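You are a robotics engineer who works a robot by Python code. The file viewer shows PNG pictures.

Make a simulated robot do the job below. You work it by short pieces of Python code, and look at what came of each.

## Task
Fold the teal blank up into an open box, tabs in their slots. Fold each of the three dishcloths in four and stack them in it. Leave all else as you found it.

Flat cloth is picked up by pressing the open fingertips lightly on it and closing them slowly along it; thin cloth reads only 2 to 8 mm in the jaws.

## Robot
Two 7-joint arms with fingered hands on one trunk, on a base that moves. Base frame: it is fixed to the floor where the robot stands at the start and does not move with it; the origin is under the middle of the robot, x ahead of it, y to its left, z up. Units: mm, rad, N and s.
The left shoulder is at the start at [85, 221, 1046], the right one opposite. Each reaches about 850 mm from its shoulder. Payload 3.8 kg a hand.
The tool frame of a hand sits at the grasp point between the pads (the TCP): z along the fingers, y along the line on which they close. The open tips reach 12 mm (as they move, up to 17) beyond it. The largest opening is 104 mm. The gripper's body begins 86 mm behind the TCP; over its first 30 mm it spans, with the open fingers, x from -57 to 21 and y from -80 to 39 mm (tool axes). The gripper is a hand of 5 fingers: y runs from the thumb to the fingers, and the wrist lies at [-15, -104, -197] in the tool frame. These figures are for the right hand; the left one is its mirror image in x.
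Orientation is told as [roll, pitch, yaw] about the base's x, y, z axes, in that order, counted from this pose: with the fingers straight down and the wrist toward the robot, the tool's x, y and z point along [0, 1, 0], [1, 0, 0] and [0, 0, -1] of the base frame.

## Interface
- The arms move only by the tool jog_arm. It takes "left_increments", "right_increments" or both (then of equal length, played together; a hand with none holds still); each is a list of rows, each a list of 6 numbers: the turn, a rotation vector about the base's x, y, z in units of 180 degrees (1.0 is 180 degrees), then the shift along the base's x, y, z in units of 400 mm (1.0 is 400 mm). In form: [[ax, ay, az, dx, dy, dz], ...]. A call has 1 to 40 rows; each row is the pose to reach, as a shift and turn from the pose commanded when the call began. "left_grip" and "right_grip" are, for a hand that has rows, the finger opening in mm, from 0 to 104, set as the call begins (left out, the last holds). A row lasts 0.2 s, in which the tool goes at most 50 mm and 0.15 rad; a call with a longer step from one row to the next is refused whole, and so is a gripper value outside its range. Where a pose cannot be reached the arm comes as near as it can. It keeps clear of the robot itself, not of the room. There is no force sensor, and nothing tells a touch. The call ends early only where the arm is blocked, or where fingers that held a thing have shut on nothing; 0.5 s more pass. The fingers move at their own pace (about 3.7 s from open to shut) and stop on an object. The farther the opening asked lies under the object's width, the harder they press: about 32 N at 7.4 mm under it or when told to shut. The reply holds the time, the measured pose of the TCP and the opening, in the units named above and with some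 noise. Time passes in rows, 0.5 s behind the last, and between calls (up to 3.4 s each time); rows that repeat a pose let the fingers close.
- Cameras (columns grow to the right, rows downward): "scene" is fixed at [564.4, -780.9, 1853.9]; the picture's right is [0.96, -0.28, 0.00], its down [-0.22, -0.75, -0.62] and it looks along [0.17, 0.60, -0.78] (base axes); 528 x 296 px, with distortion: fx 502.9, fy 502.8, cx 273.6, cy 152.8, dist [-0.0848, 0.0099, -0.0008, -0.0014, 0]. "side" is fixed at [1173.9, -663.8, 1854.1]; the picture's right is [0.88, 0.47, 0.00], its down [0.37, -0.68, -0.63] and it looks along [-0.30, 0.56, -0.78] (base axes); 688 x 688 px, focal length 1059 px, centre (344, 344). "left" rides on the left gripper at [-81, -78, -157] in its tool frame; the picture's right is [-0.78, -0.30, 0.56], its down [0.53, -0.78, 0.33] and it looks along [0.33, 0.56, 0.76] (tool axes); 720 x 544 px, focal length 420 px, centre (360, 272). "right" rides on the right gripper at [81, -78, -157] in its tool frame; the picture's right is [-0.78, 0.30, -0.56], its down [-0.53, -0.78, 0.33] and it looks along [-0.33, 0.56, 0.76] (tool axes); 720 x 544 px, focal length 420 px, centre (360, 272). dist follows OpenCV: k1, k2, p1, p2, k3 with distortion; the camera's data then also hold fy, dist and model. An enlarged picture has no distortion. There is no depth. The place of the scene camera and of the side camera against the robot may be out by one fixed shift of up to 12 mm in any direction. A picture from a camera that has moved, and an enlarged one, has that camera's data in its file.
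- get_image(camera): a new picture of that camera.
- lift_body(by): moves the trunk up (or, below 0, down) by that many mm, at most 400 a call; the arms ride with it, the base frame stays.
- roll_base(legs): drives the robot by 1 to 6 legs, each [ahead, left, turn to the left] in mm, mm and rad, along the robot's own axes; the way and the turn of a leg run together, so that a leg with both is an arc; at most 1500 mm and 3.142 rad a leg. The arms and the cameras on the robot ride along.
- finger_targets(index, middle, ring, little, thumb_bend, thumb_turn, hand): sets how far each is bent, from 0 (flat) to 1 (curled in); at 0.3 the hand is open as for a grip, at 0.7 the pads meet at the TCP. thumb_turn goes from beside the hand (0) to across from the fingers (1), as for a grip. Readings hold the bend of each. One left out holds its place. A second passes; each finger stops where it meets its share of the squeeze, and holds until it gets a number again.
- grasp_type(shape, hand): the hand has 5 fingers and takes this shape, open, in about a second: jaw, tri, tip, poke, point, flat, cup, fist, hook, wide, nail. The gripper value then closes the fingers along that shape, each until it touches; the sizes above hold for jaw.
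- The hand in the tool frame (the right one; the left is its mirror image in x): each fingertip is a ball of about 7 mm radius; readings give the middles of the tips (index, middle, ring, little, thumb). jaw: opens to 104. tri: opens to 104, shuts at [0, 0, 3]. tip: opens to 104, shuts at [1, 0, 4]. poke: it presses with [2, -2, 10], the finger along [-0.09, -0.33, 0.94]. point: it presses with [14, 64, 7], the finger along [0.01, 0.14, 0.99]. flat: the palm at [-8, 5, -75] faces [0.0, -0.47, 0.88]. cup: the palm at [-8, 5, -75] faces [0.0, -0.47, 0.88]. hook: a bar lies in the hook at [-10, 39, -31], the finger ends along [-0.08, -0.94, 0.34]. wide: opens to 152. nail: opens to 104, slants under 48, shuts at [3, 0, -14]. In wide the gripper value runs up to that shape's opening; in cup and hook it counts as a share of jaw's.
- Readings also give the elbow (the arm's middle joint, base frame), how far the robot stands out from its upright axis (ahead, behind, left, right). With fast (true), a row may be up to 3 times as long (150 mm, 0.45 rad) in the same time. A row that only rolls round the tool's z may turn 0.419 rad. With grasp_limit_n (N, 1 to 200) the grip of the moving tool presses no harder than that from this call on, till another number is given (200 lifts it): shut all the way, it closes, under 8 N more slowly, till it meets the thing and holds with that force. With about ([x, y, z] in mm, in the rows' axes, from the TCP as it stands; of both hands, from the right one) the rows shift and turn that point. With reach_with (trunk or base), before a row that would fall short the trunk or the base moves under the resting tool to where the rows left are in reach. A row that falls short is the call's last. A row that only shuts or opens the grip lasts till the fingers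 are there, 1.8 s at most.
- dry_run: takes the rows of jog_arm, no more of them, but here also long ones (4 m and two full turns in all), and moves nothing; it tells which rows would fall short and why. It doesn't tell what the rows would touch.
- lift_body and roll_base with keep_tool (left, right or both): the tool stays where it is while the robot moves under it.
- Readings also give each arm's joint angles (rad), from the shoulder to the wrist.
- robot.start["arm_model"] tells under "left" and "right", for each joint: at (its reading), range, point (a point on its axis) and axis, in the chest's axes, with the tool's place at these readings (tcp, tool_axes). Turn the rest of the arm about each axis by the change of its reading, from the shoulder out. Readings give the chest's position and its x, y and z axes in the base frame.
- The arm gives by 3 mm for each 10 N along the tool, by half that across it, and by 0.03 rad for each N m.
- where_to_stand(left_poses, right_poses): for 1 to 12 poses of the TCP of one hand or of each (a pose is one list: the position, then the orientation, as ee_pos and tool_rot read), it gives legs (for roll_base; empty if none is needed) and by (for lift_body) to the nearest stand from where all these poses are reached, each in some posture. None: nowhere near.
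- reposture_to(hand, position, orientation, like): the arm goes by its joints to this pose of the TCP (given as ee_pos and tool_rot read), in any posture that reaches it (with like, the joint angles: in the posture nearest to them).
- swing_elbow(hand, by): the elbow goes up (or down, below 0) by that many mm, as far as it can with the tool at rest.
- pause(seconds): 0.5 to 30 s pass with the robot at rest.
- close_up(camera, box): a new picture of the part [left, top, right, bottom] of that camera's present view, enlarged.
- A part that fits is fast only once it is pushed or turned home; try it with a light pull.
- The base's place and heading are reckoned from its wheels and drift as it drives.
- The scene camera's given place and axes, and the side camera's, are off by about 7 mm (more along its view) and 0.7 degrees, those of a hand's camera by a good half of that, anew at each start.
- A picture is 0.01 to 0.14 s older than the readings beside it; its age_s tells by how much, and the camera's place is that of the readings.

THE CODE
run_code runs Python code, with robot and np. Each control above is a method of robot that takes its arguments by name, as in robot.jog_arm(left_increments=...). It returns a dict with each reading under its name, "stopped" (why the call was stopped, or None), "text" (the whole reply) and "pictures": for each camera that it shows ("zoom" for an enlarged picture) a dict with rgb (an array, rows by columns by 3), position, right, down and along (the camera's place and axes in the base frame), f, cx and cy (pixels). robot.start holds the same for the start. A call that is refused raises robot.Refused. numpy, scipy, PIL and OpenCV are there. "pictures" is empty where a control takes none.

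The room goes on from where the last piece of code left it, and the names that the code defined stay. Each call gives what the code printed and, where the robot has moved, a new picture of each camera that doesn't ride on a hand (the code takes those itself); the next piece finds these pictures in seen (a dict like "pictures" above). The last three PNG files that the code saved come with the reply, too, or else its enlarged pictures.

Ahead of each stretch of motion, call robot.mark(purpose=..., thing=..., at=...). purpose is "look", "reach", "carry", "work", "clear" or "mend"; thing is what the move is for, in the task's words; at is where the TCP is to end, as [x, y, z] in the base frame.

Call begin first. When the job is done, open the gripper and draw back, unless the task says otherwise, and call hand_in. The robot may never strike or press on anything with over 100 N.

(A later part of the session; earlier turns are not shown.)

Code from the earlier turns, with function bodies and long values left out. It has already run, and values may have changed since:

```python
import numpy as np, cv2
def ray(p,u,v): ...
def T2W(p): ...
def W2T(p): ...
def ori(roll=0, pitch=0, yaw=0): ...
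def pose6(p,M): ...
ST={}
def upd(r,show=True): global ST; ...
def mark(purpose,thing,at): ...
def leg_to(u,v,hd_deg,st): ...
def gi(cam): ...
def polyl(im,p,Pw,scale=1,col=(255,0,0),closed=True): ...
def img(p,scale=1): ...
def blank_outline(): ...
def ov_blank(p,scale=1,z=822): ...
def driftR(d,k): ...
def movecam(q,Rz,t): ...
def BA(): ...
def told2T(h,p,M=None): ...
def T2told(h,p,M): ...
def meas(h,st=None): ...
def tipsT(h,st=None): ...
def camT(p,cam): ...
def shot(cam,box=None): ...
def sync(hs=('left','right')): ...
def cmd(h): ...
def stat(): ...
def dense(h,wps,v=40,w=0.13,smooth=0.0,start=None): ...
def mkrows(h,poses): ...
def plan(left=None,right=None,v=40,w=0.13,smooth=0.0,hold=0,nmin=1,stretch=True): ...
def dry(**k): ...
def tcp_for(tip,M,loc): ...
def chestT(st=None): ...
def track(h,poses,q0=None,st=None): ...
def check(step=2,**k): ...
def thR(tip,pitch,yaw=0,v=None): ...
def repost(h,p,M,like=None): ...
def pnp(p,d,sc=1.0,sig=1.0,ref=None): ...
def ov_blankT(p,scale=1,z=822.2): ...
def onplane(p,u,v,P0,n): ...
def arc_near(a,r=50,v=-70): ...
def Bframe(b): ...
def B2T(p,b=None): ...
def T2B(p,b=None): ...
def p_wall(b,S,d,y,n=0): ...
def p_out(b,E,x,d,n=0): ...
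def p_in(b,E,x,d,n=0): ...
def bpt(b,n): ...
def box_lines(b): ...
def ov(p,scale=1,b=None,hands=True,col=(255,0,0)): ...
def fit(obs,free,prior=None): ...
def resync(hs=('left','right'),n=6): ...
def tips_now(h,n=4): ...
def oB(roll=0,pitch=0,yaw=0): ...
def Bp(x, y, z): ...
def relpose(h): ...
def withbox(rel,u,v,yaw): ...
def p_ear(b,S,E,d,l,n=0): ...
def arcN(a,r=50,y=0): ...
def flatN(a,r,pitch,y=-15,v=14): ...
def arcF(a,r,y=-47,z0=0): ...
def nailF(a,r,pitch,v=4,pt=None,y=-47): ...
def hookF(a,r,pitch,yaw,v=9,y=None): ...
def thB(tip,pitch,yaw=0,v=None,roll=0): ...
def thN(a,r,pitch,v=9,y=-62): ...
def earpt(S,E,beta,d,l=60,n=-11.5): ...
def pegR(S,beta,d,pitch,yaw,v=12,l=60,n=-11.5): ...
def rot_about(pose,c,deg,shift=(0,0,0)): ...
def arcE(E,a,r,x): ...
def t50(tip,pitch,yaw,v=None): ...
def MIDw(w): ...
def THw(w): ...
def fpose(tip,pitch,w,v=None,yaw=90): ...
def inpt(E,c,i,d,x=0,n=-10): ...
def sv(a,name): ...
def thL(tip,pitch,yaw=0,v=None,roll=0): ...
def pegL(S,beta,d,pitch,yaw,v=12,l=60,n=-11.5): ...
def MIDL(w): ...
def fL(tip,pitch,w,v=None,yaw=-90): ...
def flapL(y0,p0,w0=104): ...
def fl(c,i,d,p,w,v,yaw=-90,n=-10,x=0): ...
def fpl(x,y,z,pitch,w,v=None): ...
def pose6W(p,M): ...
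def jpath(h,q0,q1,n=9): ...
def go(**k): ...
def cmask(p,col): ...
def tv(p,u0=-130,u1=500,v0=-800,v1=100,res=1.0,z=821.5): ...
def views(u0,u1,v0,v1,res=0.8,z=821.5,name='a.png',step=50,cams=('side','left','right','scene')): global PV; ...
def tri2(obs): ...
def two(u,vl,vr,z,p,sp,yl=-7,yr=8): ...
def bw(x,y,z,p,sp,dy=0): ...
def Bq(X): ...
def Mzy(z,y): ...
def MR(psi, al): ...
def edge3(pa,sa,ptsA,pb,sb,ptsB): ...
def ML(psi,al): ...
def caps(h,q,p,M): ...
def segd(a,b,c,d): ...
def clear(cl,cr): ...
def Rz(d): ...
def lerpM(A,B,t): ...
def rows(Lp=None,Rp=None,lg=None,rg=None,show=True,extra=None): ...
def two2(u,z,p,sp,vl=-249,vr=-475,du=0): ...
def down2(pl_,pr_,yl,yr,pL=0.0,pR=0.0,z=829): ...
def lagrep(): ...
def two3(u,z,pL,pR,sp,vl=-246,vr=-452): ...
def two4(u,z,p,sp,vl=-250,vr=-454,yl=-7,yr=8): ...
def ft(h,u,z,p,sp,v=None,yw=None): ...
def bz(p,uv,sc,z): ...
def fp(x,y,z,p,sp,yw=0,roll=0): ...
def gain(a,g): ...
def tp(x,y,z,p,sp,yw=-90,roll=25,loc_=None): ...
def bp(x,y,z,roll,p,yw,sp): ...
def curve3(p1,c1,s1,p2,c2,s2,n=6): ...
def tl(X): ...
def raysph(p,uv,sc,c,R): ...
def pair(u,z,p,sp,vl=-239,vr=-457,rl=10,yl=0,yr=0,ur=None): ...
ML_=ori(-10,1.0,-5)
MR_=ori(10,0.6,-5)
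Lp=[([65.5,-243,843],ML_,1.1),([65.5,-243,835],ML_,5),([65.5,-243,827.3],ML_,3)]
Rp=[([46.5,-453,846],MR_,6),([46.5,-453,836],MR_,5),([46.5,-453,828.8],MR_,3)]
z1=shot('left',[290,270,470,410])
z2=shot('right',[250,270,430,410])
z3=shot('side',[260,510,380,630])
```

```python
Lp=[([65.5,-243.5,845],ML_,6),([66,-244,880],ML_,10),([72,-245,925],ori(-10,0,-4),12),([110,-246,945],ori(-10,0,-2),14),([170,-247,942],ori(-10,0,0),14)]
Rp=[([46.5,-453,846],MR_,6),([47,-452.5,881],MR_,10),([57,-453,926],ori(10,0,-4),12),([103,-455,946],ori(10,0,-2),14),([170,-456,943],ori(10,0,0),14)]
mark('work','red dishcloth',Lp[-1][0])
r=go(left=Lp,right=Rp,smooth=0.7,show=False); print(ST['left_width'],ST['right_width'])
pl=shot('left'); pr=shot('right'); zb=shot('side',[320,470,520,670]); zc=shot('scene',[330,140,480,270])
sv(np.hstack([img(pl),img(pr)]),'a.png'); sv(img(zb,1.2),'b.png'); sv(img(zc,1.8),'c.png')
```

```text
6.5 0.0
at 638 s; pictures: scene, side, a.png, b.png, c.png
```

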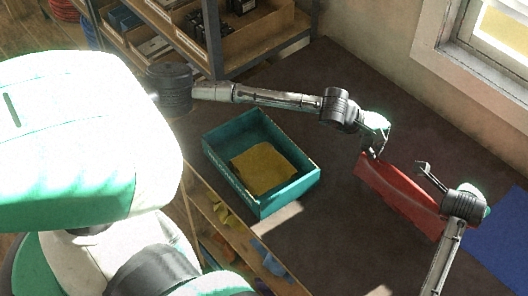

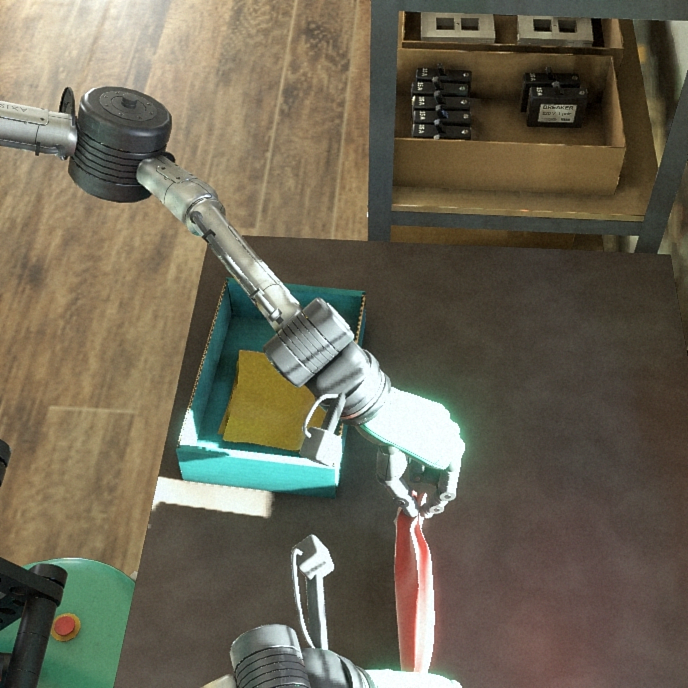

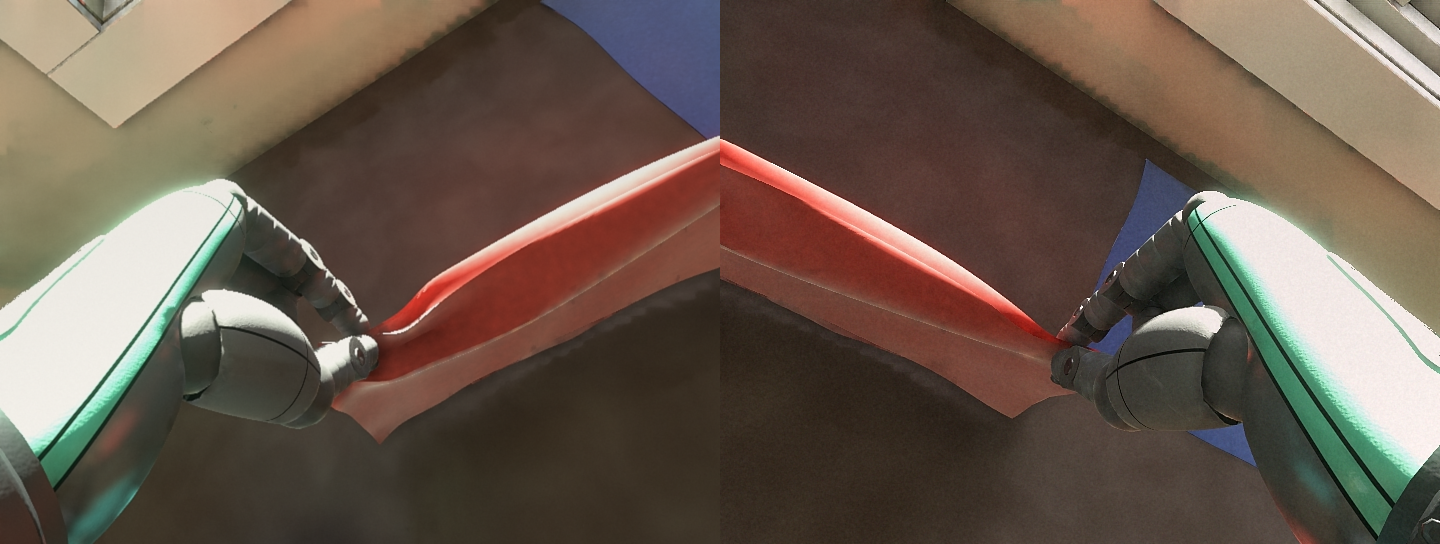

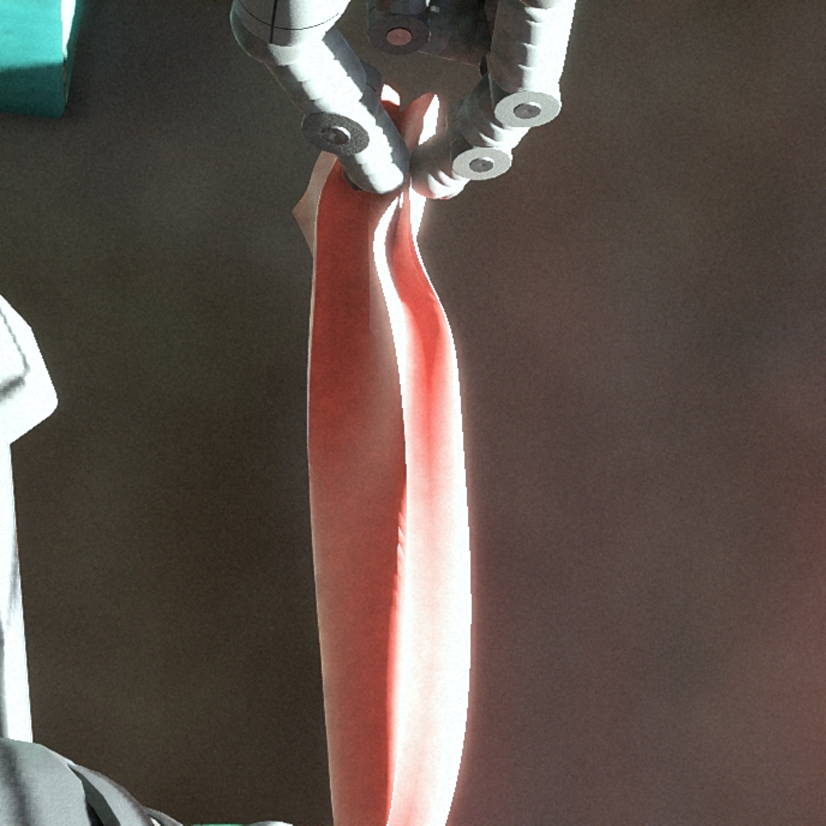

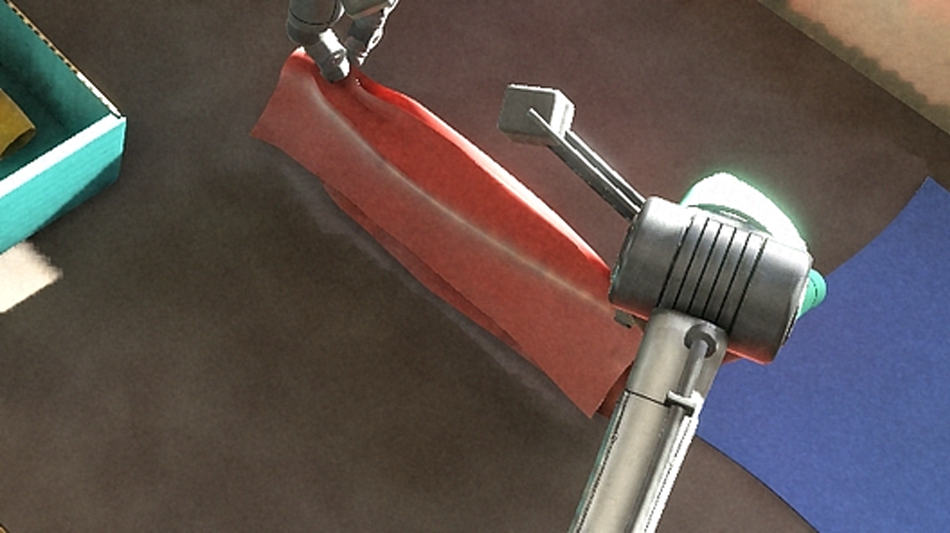

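```python
print(tri2([(pl,(381,443),1),(zb,(293,212),1.2),(zc,(251,135),1.8)]),tri2([(pr,(293,418),1),(zc,(591,417),1.8)]))
k=dict(vl=-246,vr=-457)
W=[pair(160,920,-4,12,**k),pair(122,897,-12,13,**k),pair(80,872,-22,12,**k),pair(48,854,-31,9,**k),pair(30,845,-35,6,**k)]
Lp=[w[0] for w in W]; Rp=[w[1] for w in W]
mark('work','red dishcloth',Lp[-1][0])
r=go(left=Lp,right=Rp,smooth=0.8,show=False)
views(-60,220,-520,-170,res=0.7)
sv(np.hstack([img(PV['left']),img(PV['right'])]),'b.png')
```

```text
(array([ 144.5, -215. ,  859.5]), [0.5, 0.4, 0.6]) (array([ 158.5, -463.5,  842.1]), [0.6, 0.6])
at 642 s; pictures: scene, side, a.png, b.png
```

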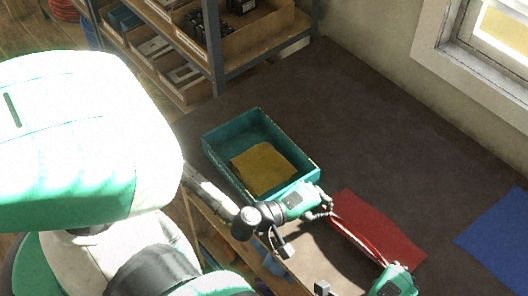

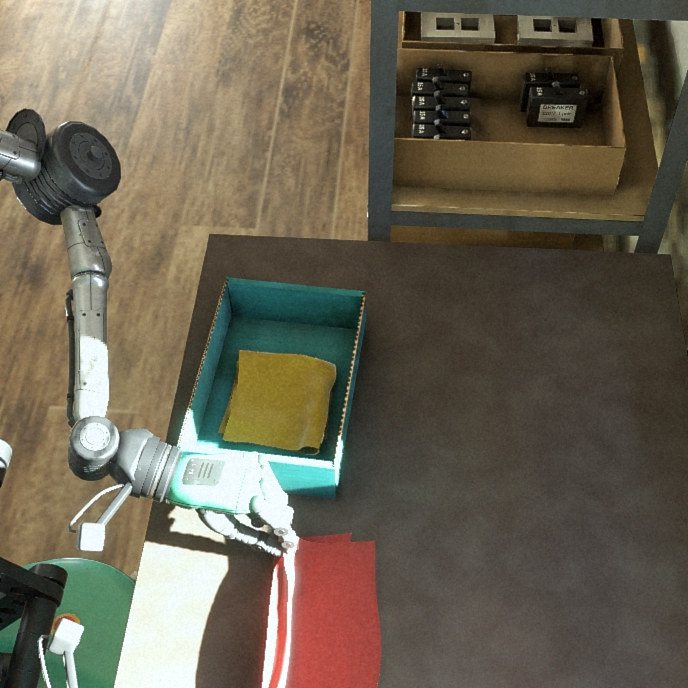

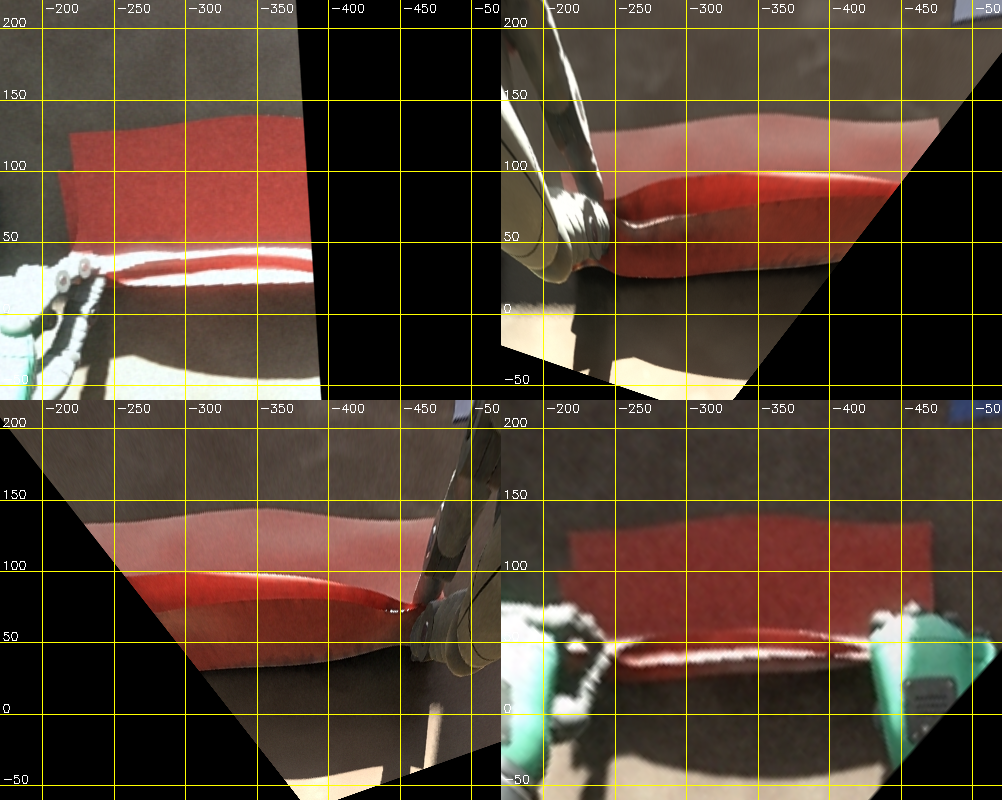

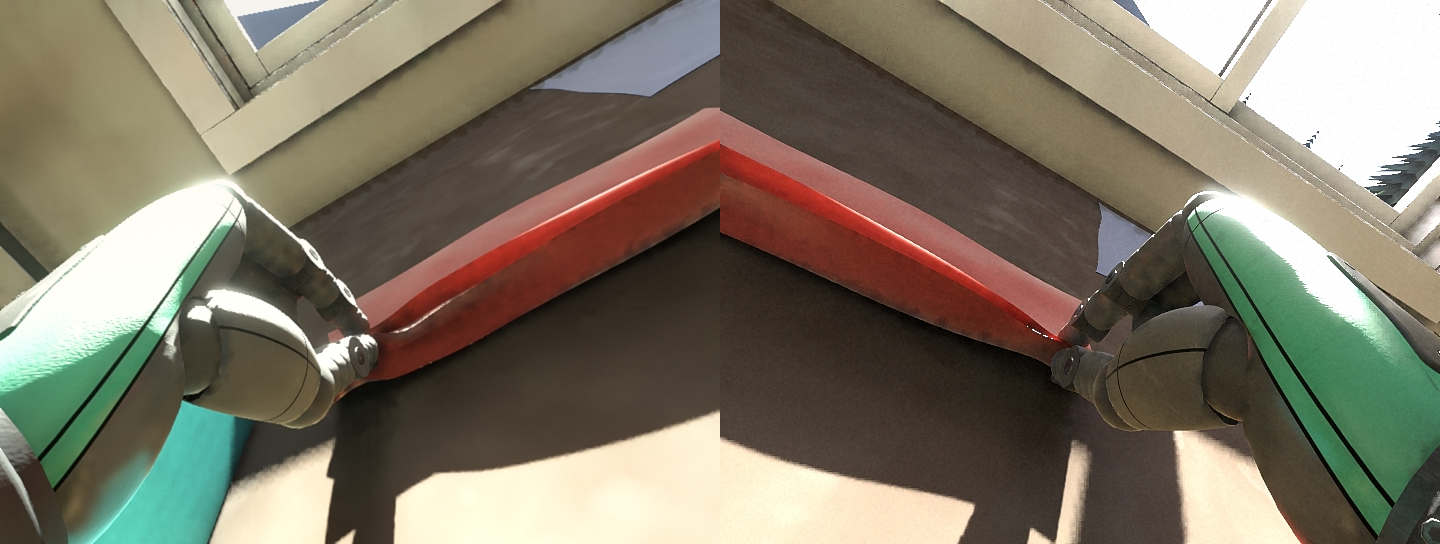

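```python
Lp=[([31,-246,846],ori(-10,-33,0),0.4),([20,-244,862],ori(-10,-28,0),9),([20,-225,915],ori(-15,-15,0),20),([60,-110,1000],ori(-45,-8,0),28)]
Rp=[([31,-457,846],ori(10,-33,0),0.4),([20,-457,862],ori(10,-28,0),9),([20,-440,900],ori(8,-15,0),18),([32,-330,900],ori(8,-3,0),24)]
mark('mend','red dishcloth',[35,-240,840])
try: r=go(left=Lp,right=Rp,lg=30,rg=34,smooth=0.4,show=False)
except Exception as e: print(e)
views(-60,220,-520,-170,res=0.7)
sv(np.hstack([img(PV['left']),img(PV['right'])]),'b.png'); stat()
```

```text
left T [  59.7 -110.3 1001.5] [-45.   -8.2  -0.1] lag [-0.3 -0.3  1.5] [-0.  -0.2 -0.1] w 31.5 tip [0.58, 0.93, 0.95, 0.96, 0.57, 1.0] q [1.11, 1.22, -1.4, 2.02, 0.98, -0.31, 1.26] elb [-303.  243. 1187.]
right T [  31.2 -330.5  900.8] [ 8.1 -3.  -0. ] lag [-0.8 -0.5  0.8] [ 0.1  0.  -0. ] w 36.5 tip [0.56, 0.93, 0.95, 0.96, 0.56, 1.0] q [0.3, 0.44, -0.54, 2.03, 0.19, -1.35, 0.74] elb [-321. -575.  988.]
t 645.7 base T [-438.6 -242. ] 0.4 chest [-454.2 -244.5 1246.3] bow 3.0 [-317.0, 139.0]
at 646 s; pictures: scene, side, a.png, b.png
```

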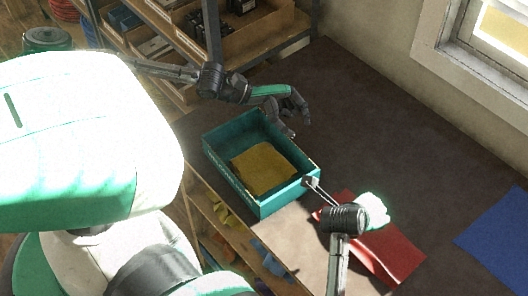

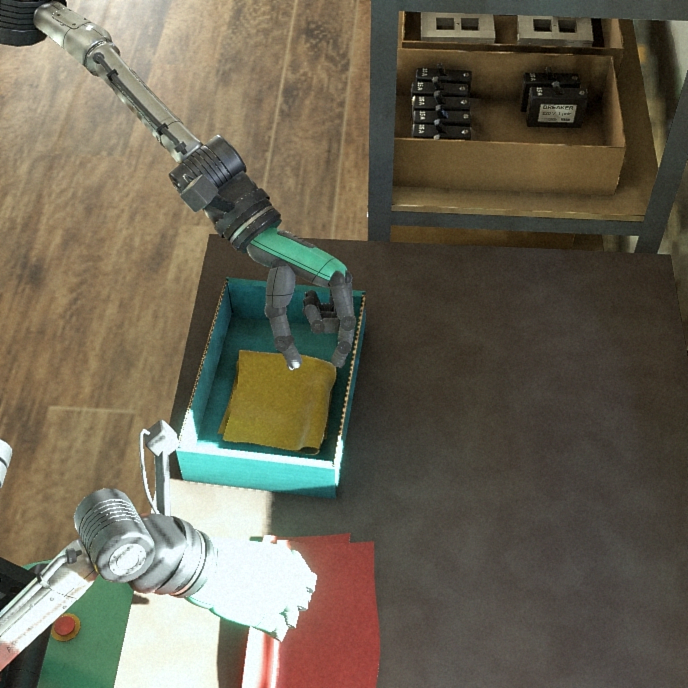

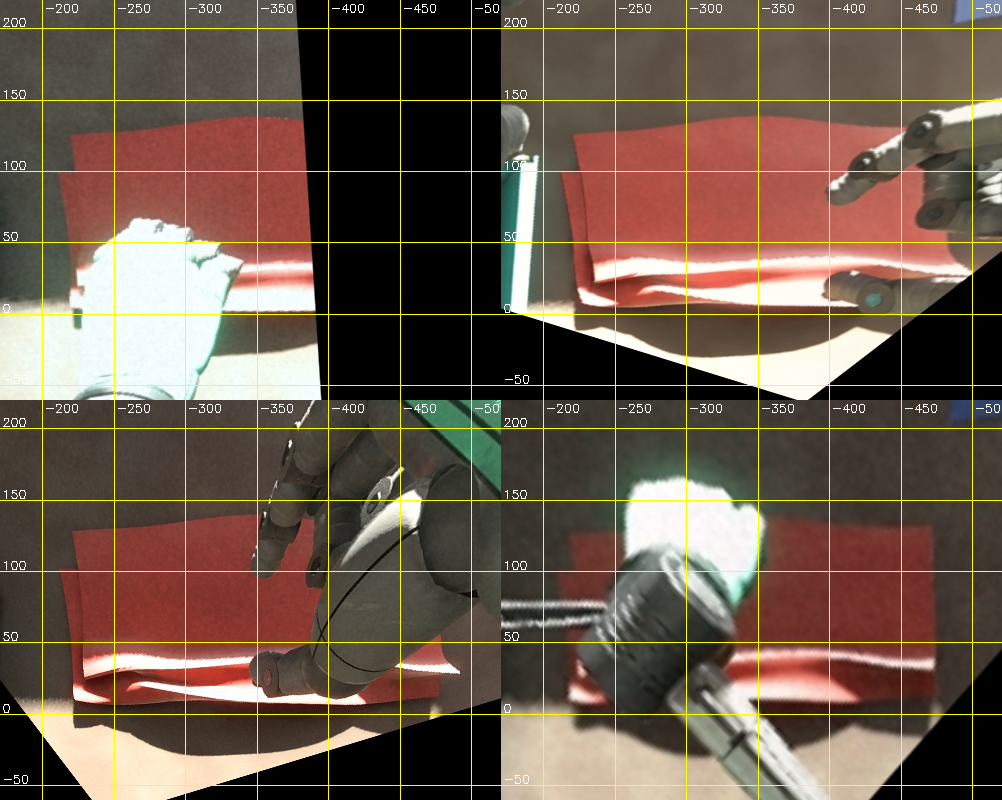

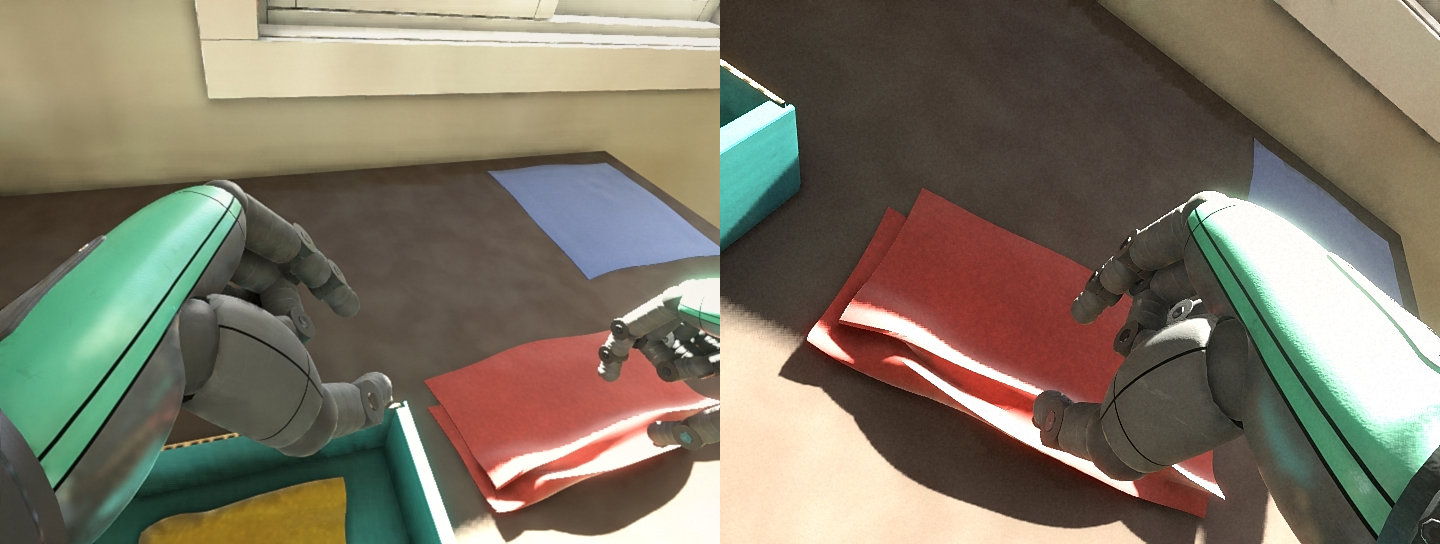

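```python
Mp=ori(0,0.3,0)
path=[([22,-265,880],ori(3,0,0),16),([20,-243,850],Mp,10),([20,-243,836],Mp,5),([20,-243,829.5],Mp,3)]
r=go(right=path,rg=48,smooth=0.4,show=False); lagrep()
try: r=rows(Rp=[cmd('right')]*3,rg=0,show=False)
except Exception as e: print(e)
print(ST['right_width'],np.round(ST['right_fingertips'],1)[[0,4]])
z1=shot('right',[150,230,450,460]); z2=shot('left',[380,330,660,544])
sv(np.hstack([img(z1),img(z2)]),'a.png')
```

```text
left lag z 1.2 tool rot [-0.1  0.   0. ] tips z [1002.  1027.6  996.7]
right lag z 3.1 tool rot [-0.4  0.3  0. ] tips z [829.3 879.6 829.3]
5.0 [[ 0.4 11.2  3.7]
 [ 0.9 -5.2  1.7]]
at 652 s; pictures: scene, side, a.png
```

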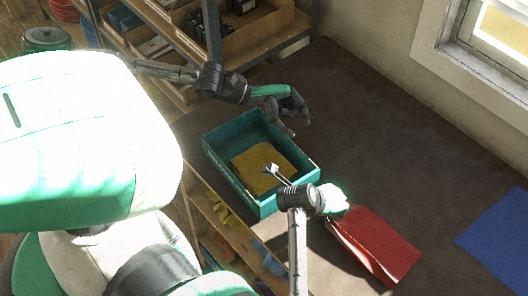

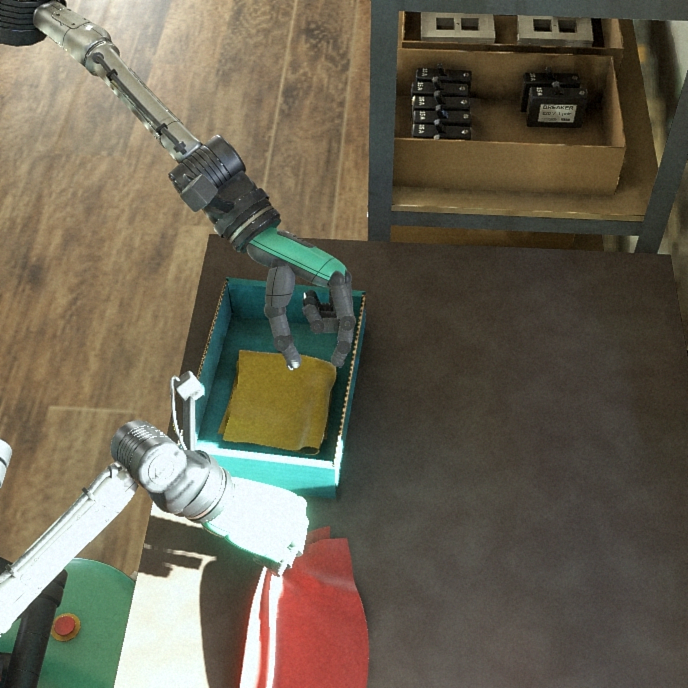

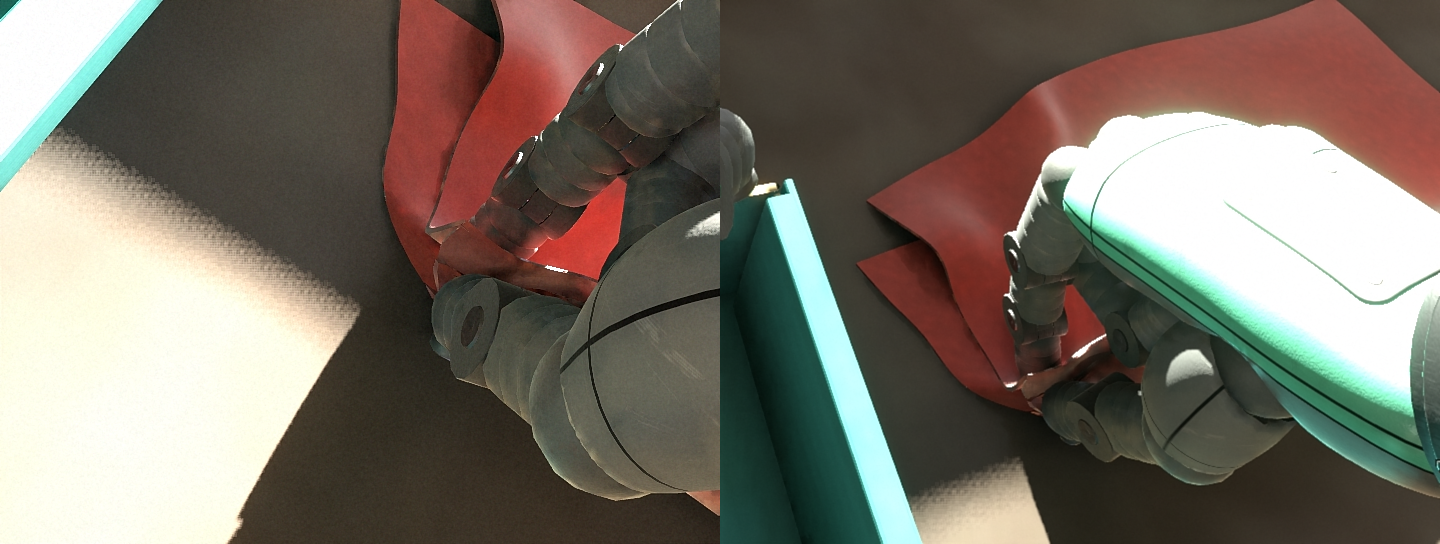

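```python
Rp=[([21,-250,865],Mp,9),([40,-300,970],ori(0,-8,2),20),([95,-355,1110],ori(0,-22,6),22),([130,-375,1180],ori(0,-30,8),16)]
Lp=[([70,-120,1010],ori(-50,-7,2),1.0),([112,-225,1068],ori(-85,-2,12),12)]
check(step=5,left=Lp,right=Rp,smooth=0.8)
mark('mend','red dishcloth',Rp[-1][0])
r=go(left=Lp,right=Rp,lg=26,smooth=0.8,show=False)
```

```text
left
  0 [  61. -111. 1001.] [1.12, 1.21, -1.4, 2.0, 1.0, -0.3, 1.24] err 0.0 elb [-305.  248. 1187.] d 386
  5 [  63. -113. 1003.] [1.12, 1.2, -1.4, 1.99, 1.01, -0.29, 1.25] err 0.0 elb [-304.  246. 1186.] d 388
  10 [  66. -116. 1006.] [1.12, 1.19, -1.39, 1.98, 1.02, -0.28, 1.27] err 0.0 elb [-302.  245. 1184.] d 391
  15 [  69. -119. 1009.] [1.11, 1.19, -1.39, 1.97, 1.02, -0.27, 1.28] err 0.0 elb [-300.  244. 1183.] d 393
  20 [  84. -156. 1030.] [0.92, 1.07, -1.19, 1.93, 0.85, -0.21, 1.53] err 0.0 elb [-290.  228. 1148.] d 403
  25 [ 104. -205. 1057.] [0.64, 0.82, -0.88, 1.85, 0.66, -0.18, 1.7] err 0.0 elb [-286.  183. 1076.] d 420
  27 [ 112. -225. 1068.] [0.56, 0.69, -0.79, 1.82, 0.61, -0.17, 1.72] err 0.0 elb [-286.  155. 1047.] d 429
right
  0 [  20. -244.  837.] [0.39, 0.21, -0.81, 1.76, -0.08, -1.4, 0.85] err 0.0 elb [-302. -499.  977.] d 441
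  5 [  23. -256.  878.] [0.41, 0.24, -0.77, 1.86, -0.04, -1.49, 0.8] err 0.0 elb [-295. -507.  982.] d 418
  10 [  36. -290.  949.] [0.45, 0.32, -0.69, 2.04, 0.02, -1.55, 0.73] err 0.0 elb [-285. -532.  993.] d 377
  15 [  61. -321. 1024.] [0.53, 0.38, -0.58, 2.13, 0.11, -1.56, 0.65] err 0.0 elb [-267. -551. 1010.] d 354
  20 [  91. -351. 1100.] [0.63, 0.42, -0.46, 2.14, 0.21, -1.52, 0.55] err 0.0 elb [-245. -566. 1032.] d 350
  25 [ 119. -369. 1158.] [0.73, 0.44, -0.39, 2.1, 0.28, -1.46, 0.48] err 0.0 elb [-226. -571. 1051.] d 361
  27 [ 130. -375. 1180.] [0.76, 0.44, -0.37, 2.07, 0.31, -1.42, 0.45] err 0.0 elb [-219. -572. 1059.] d 368
at 658 s; pictures: scene, side
```

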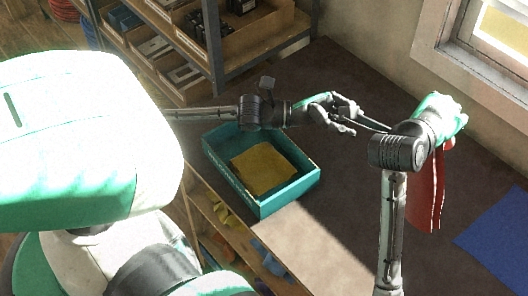

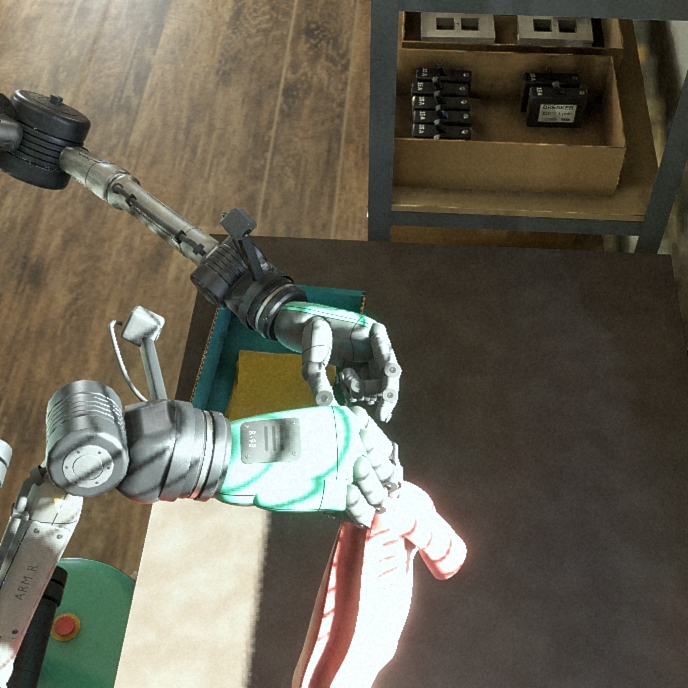

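```python
za=shot('left'); zr=shot('right'); zb=shot('side',[290,450,500,688]); zc=shot('scene',[350,100,490,240])
sv(np.hstack([img(za,1.2),img(zr,1.2)]),'a.png'); sv(img(zb,1.2),'b.png'); sv(img(zc,1.8),'c.png')
```

```text
at 660 s; pictures: a.png, b.png, c.png
```

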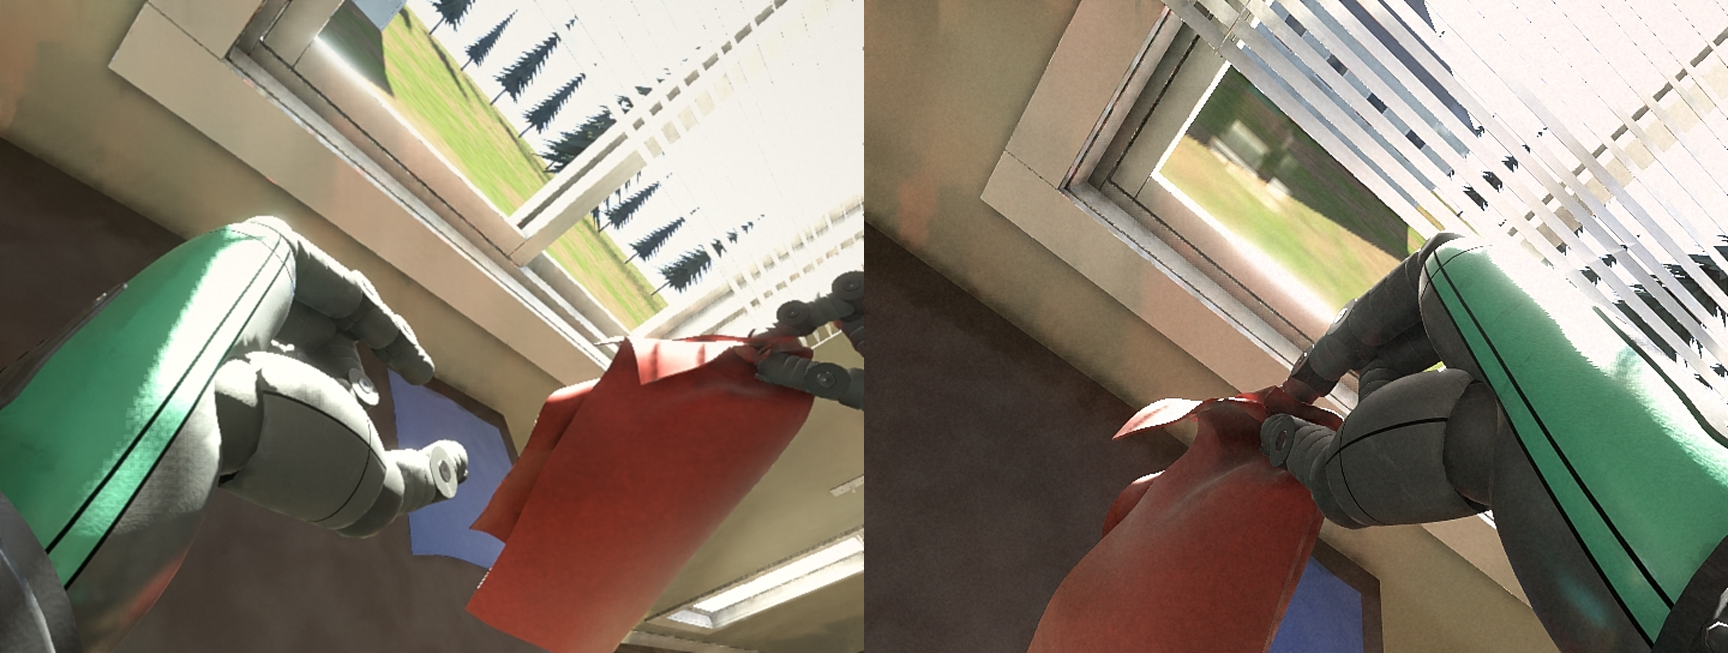

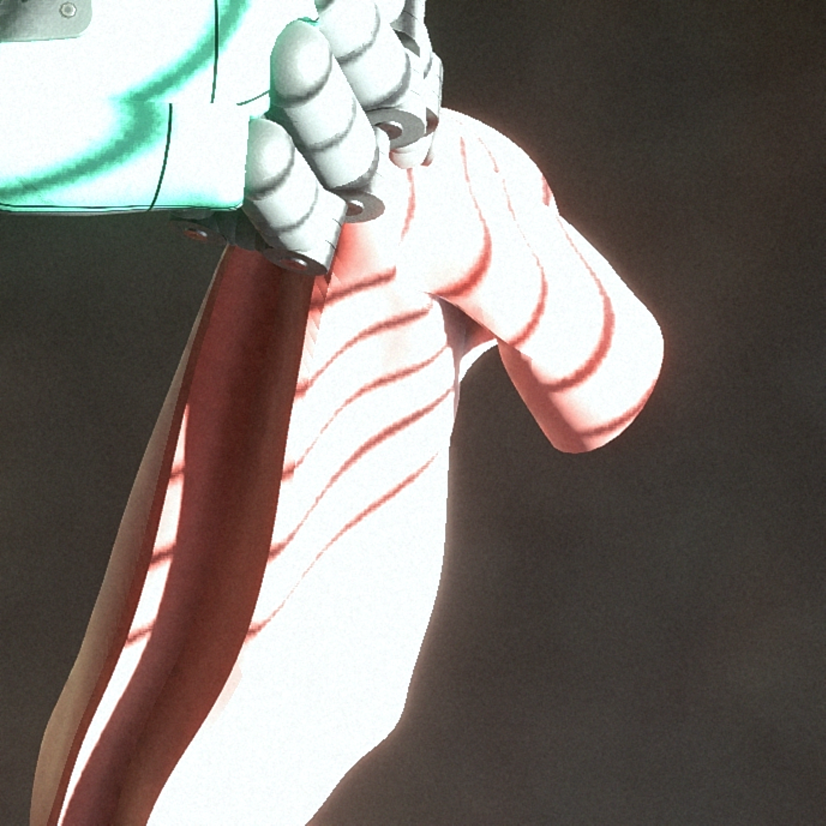

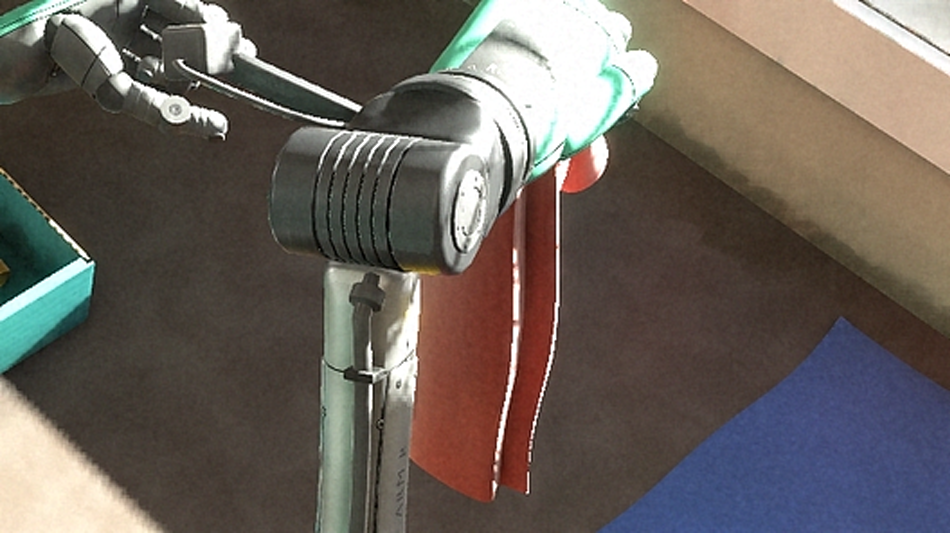

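```python
stat()
za=shot('left'); zr=shot('right')
A=np.hstack([img(za,1.2),img(zr,1.2)])
sv(A,'a.png')
zb=shot('side'); zc=shot('scene')
sv(img(zb,1.3),'b.png'); sv(img(zc,2.2),'c.png')
```

```text
left T [ 111.8 -225.3 1068.7] [-85.   -2.   11.9] lag [-0.2 -0.3  0.7] [ 0.   0.  -0.1] w 24.5 tip [0.6, 0.93, 0.95, 0.96, 0.61, 1.0] q [0.57, 0.7, -0.8, 1.83, 0.55, -0.17, 1.79] elb [-282.  149. 1049.]
right T [ 129.6 -375.  1180.7] [  0.4 -30.1   8. ] lag [-0.4 -0.   0.7] [ 0.4 -0.   0.2] w 5.0 tip [0.66, 1.0, 1.0, 1.0, 0.71, 1.0] q [0.77, 0.44, -0.36, 2.07, 0.32, -1.42, 0.44] elb [-214. -577. 1061.]
t 658.2 base T [-438.6 -242. ] 0.4 chest [-454.  -244.3 1246.8] bow 3.0 [-317.0, 139.0]
at 660 s; pictures: a.png, b.png, c.png
```

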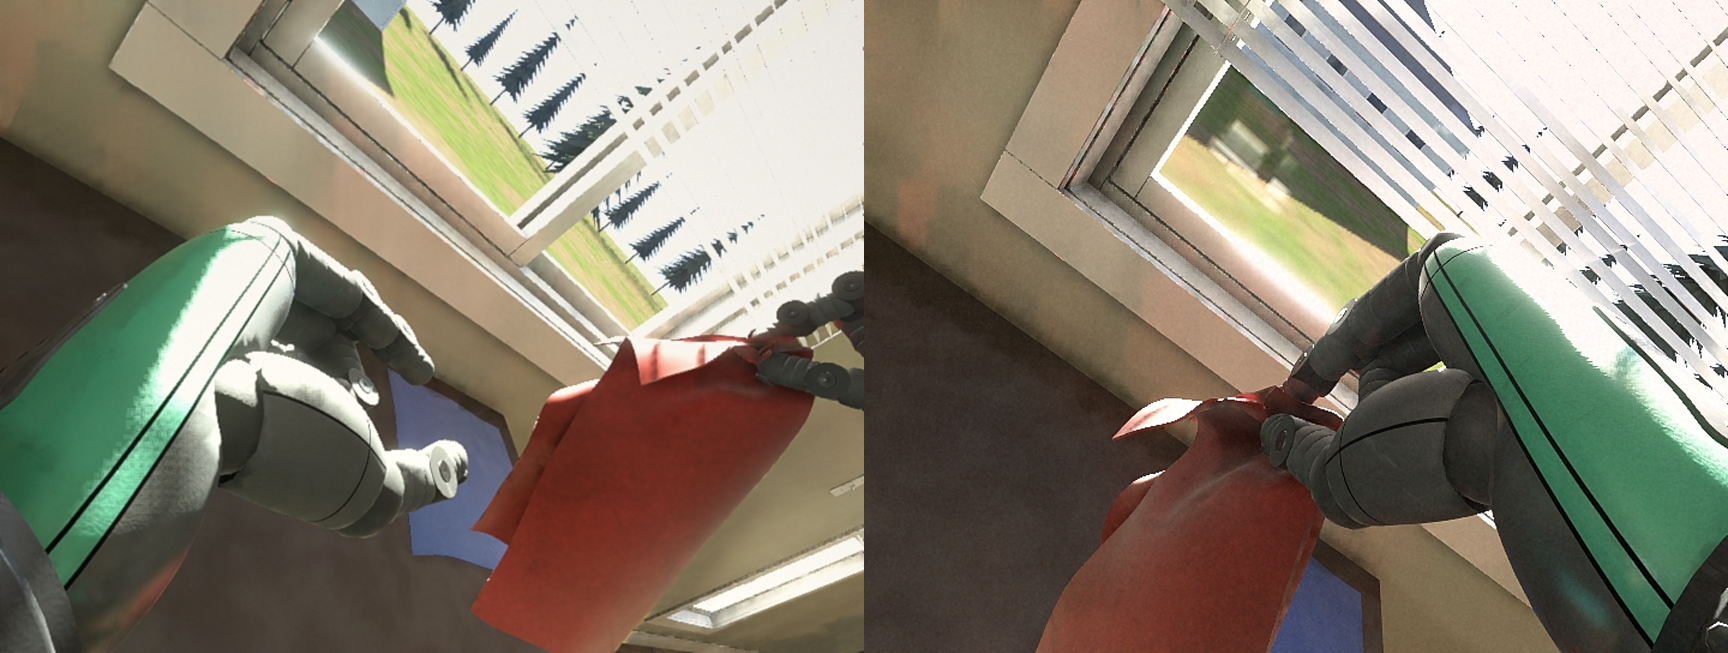

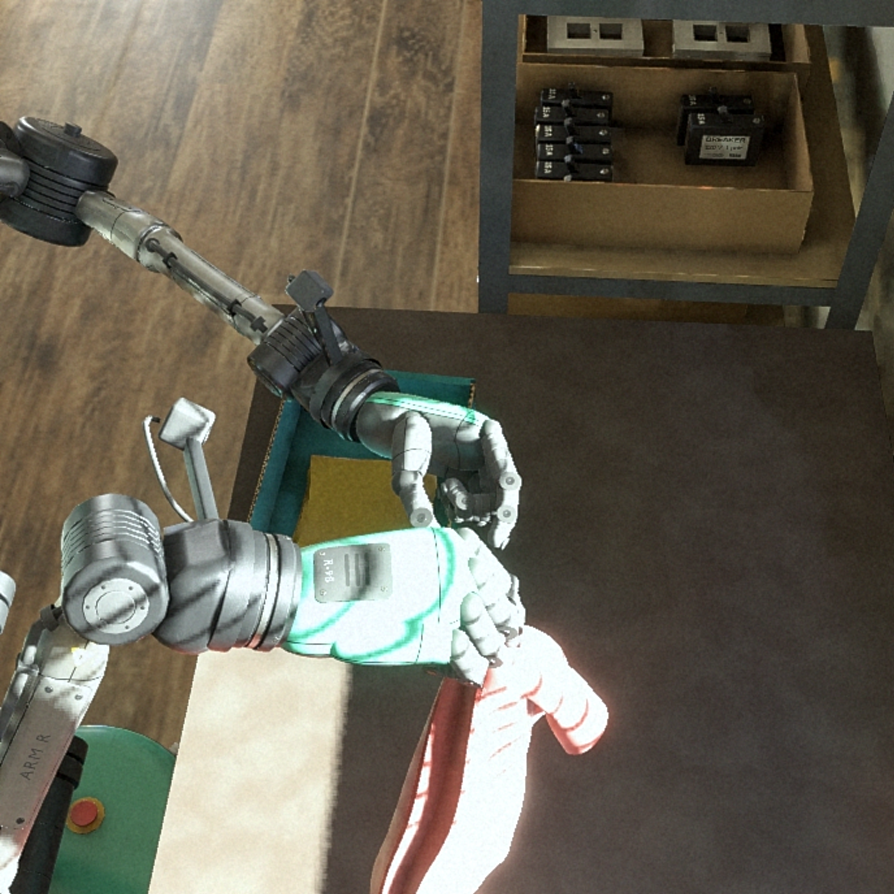

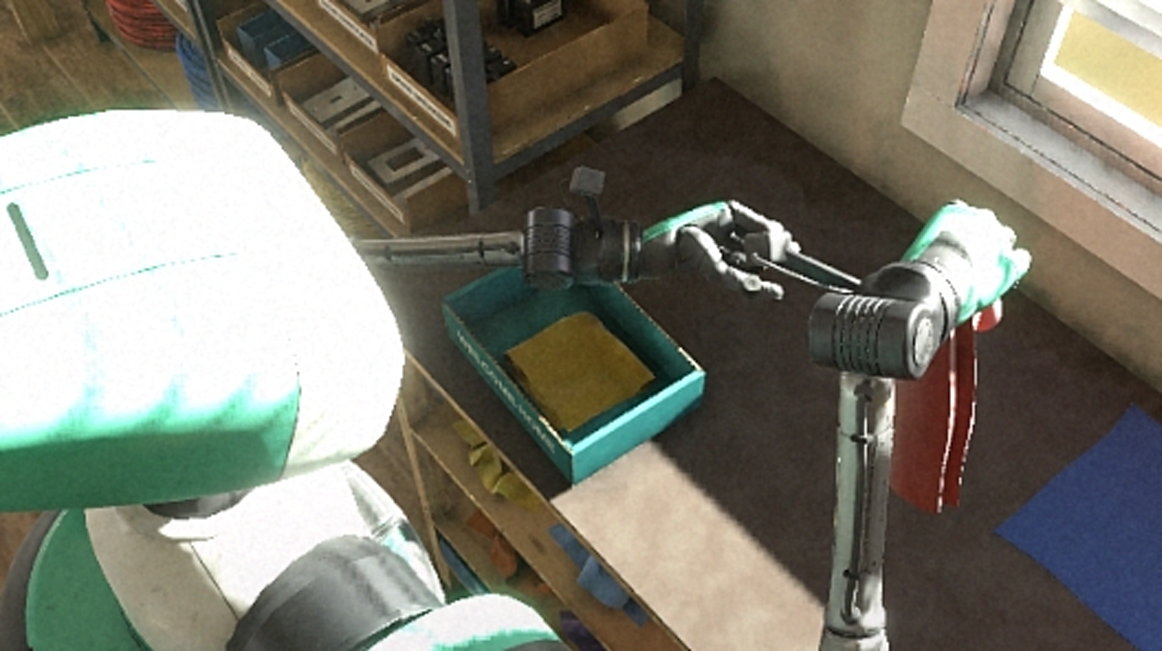

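```python
g=meas('right')[0]
for uv in [(472,609),(473,528),(642,384),(595,343),(628,336),(530,653)]:
    o,d=ray(za,uv[0]/1.2,uv[1]/1.2); d=d/np.linalg.norm(d)
    print(uv,o.round(),d.round(3))
    for s in (200,240,280,320,360,400):
        X=o+d*s; print('   ',s,X.round(),'dist',round(np.linalg.norm(X-g)))
z1=shot('left',[330,230,720,544]); z2=shot('scene',[370,110,490,250]); z3=shot('side',[250,440,520,688]); z4=shot('right',[120,260,460,544])
print([ (z['rgb'].shape) for z in (z1,z2,z3,z4)])
sv(gain(img(z1),1.3),'a.png'); sv(gain(img(z2),1.3),'b.png'); sv(img(z3),'c.png')
```

```text
(472, 609) [  -1.  -99. 1162.] [ 0.3 -0.8 -0.6]
    200 [  53. -255. 1049.] dist 194
    240 [  64. -286. 1026.] dist 190
    280 [  75. -317. 1003.] dist 194
    320 [  86. -349.  981.] dist 206
    360 [  97. -380.  958.] dist 225
    400 [ 107. -411.  936.] dist 249
(473, 528) [  -1.  -99. 1162.] [ 0.4 -0.8 -0.5]
    200 [  77. -252. 1059.] dist 181
    240 [  93. -283. 1039.] dist 173
    280 [ 108. -314. 1018.] dist 175
    320 [ 124. -344.  998.] dist 186
    360 [ 139. -375.  977.] dist 204
    400 [ 155. -406.  957.] dist 227
(642, 384) [  -1.  -99. 1162.] [ 0.5 -0.9 -0.1]
    200 [ 100. -270. 1135.] dist 119
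    240 [ 121. -304. 1130.] dist 88
    280 [ 141. -338. 1124.] dist 68
    320 [ 161. -372. 1119.] dist 69
    360 [ 181. -406. 1114.] dist 90
    400 [ 201. -440. 1108.] dist 121
(595, 343) [  -1.  -99. 1162.] [ 0.6 -0.8 -0.2]
    200 [ 118. -257. 1130.] dist 129
    240 [ 142. -289. 1124.] dist 104
    280 [ 165. -320. 1118.] dist 91
    320 [ 189. -352. 1112.] dist 94
    360 [ 213. -384. 1105.] dist 112
    400 [ 236. -415. 1099.] dist 140
(628, 336) [  -1.  -99. 1162.] [ 0.6 -0.8 -0.1]
    200 [ 115. -261. 1141.] dist 121
    240 [ 138. -293. 1137.] dist 93
    280 [ 161. -326. 1133.] dist 75
    320 [ 184. -358. 1129.] dist 77
    360 [ 207. -391. 1125.] dist 97
    400 [ 231. -423. 1121.] dist 127
(530, 653) [  -1.  -99. 1162.] [ 0.2 -0.8 -0.5]
    200 [  37. -267. 1059.] dist 187
    240 [  45. -300. 1039.] dist 182
    280 [  52. -334. 1018.] dist 185
    320 [  60. -367.  998.] dist 196
    360 [  68. -401.  977.] dist 214
    400 [  75. -434.  957.] dist 238
[(544, 720, 3), (296, 528, 3), (688, 688, 3), (544, 720, 3)]
at 660 s; pictures: a.png, b.png, c.png
```

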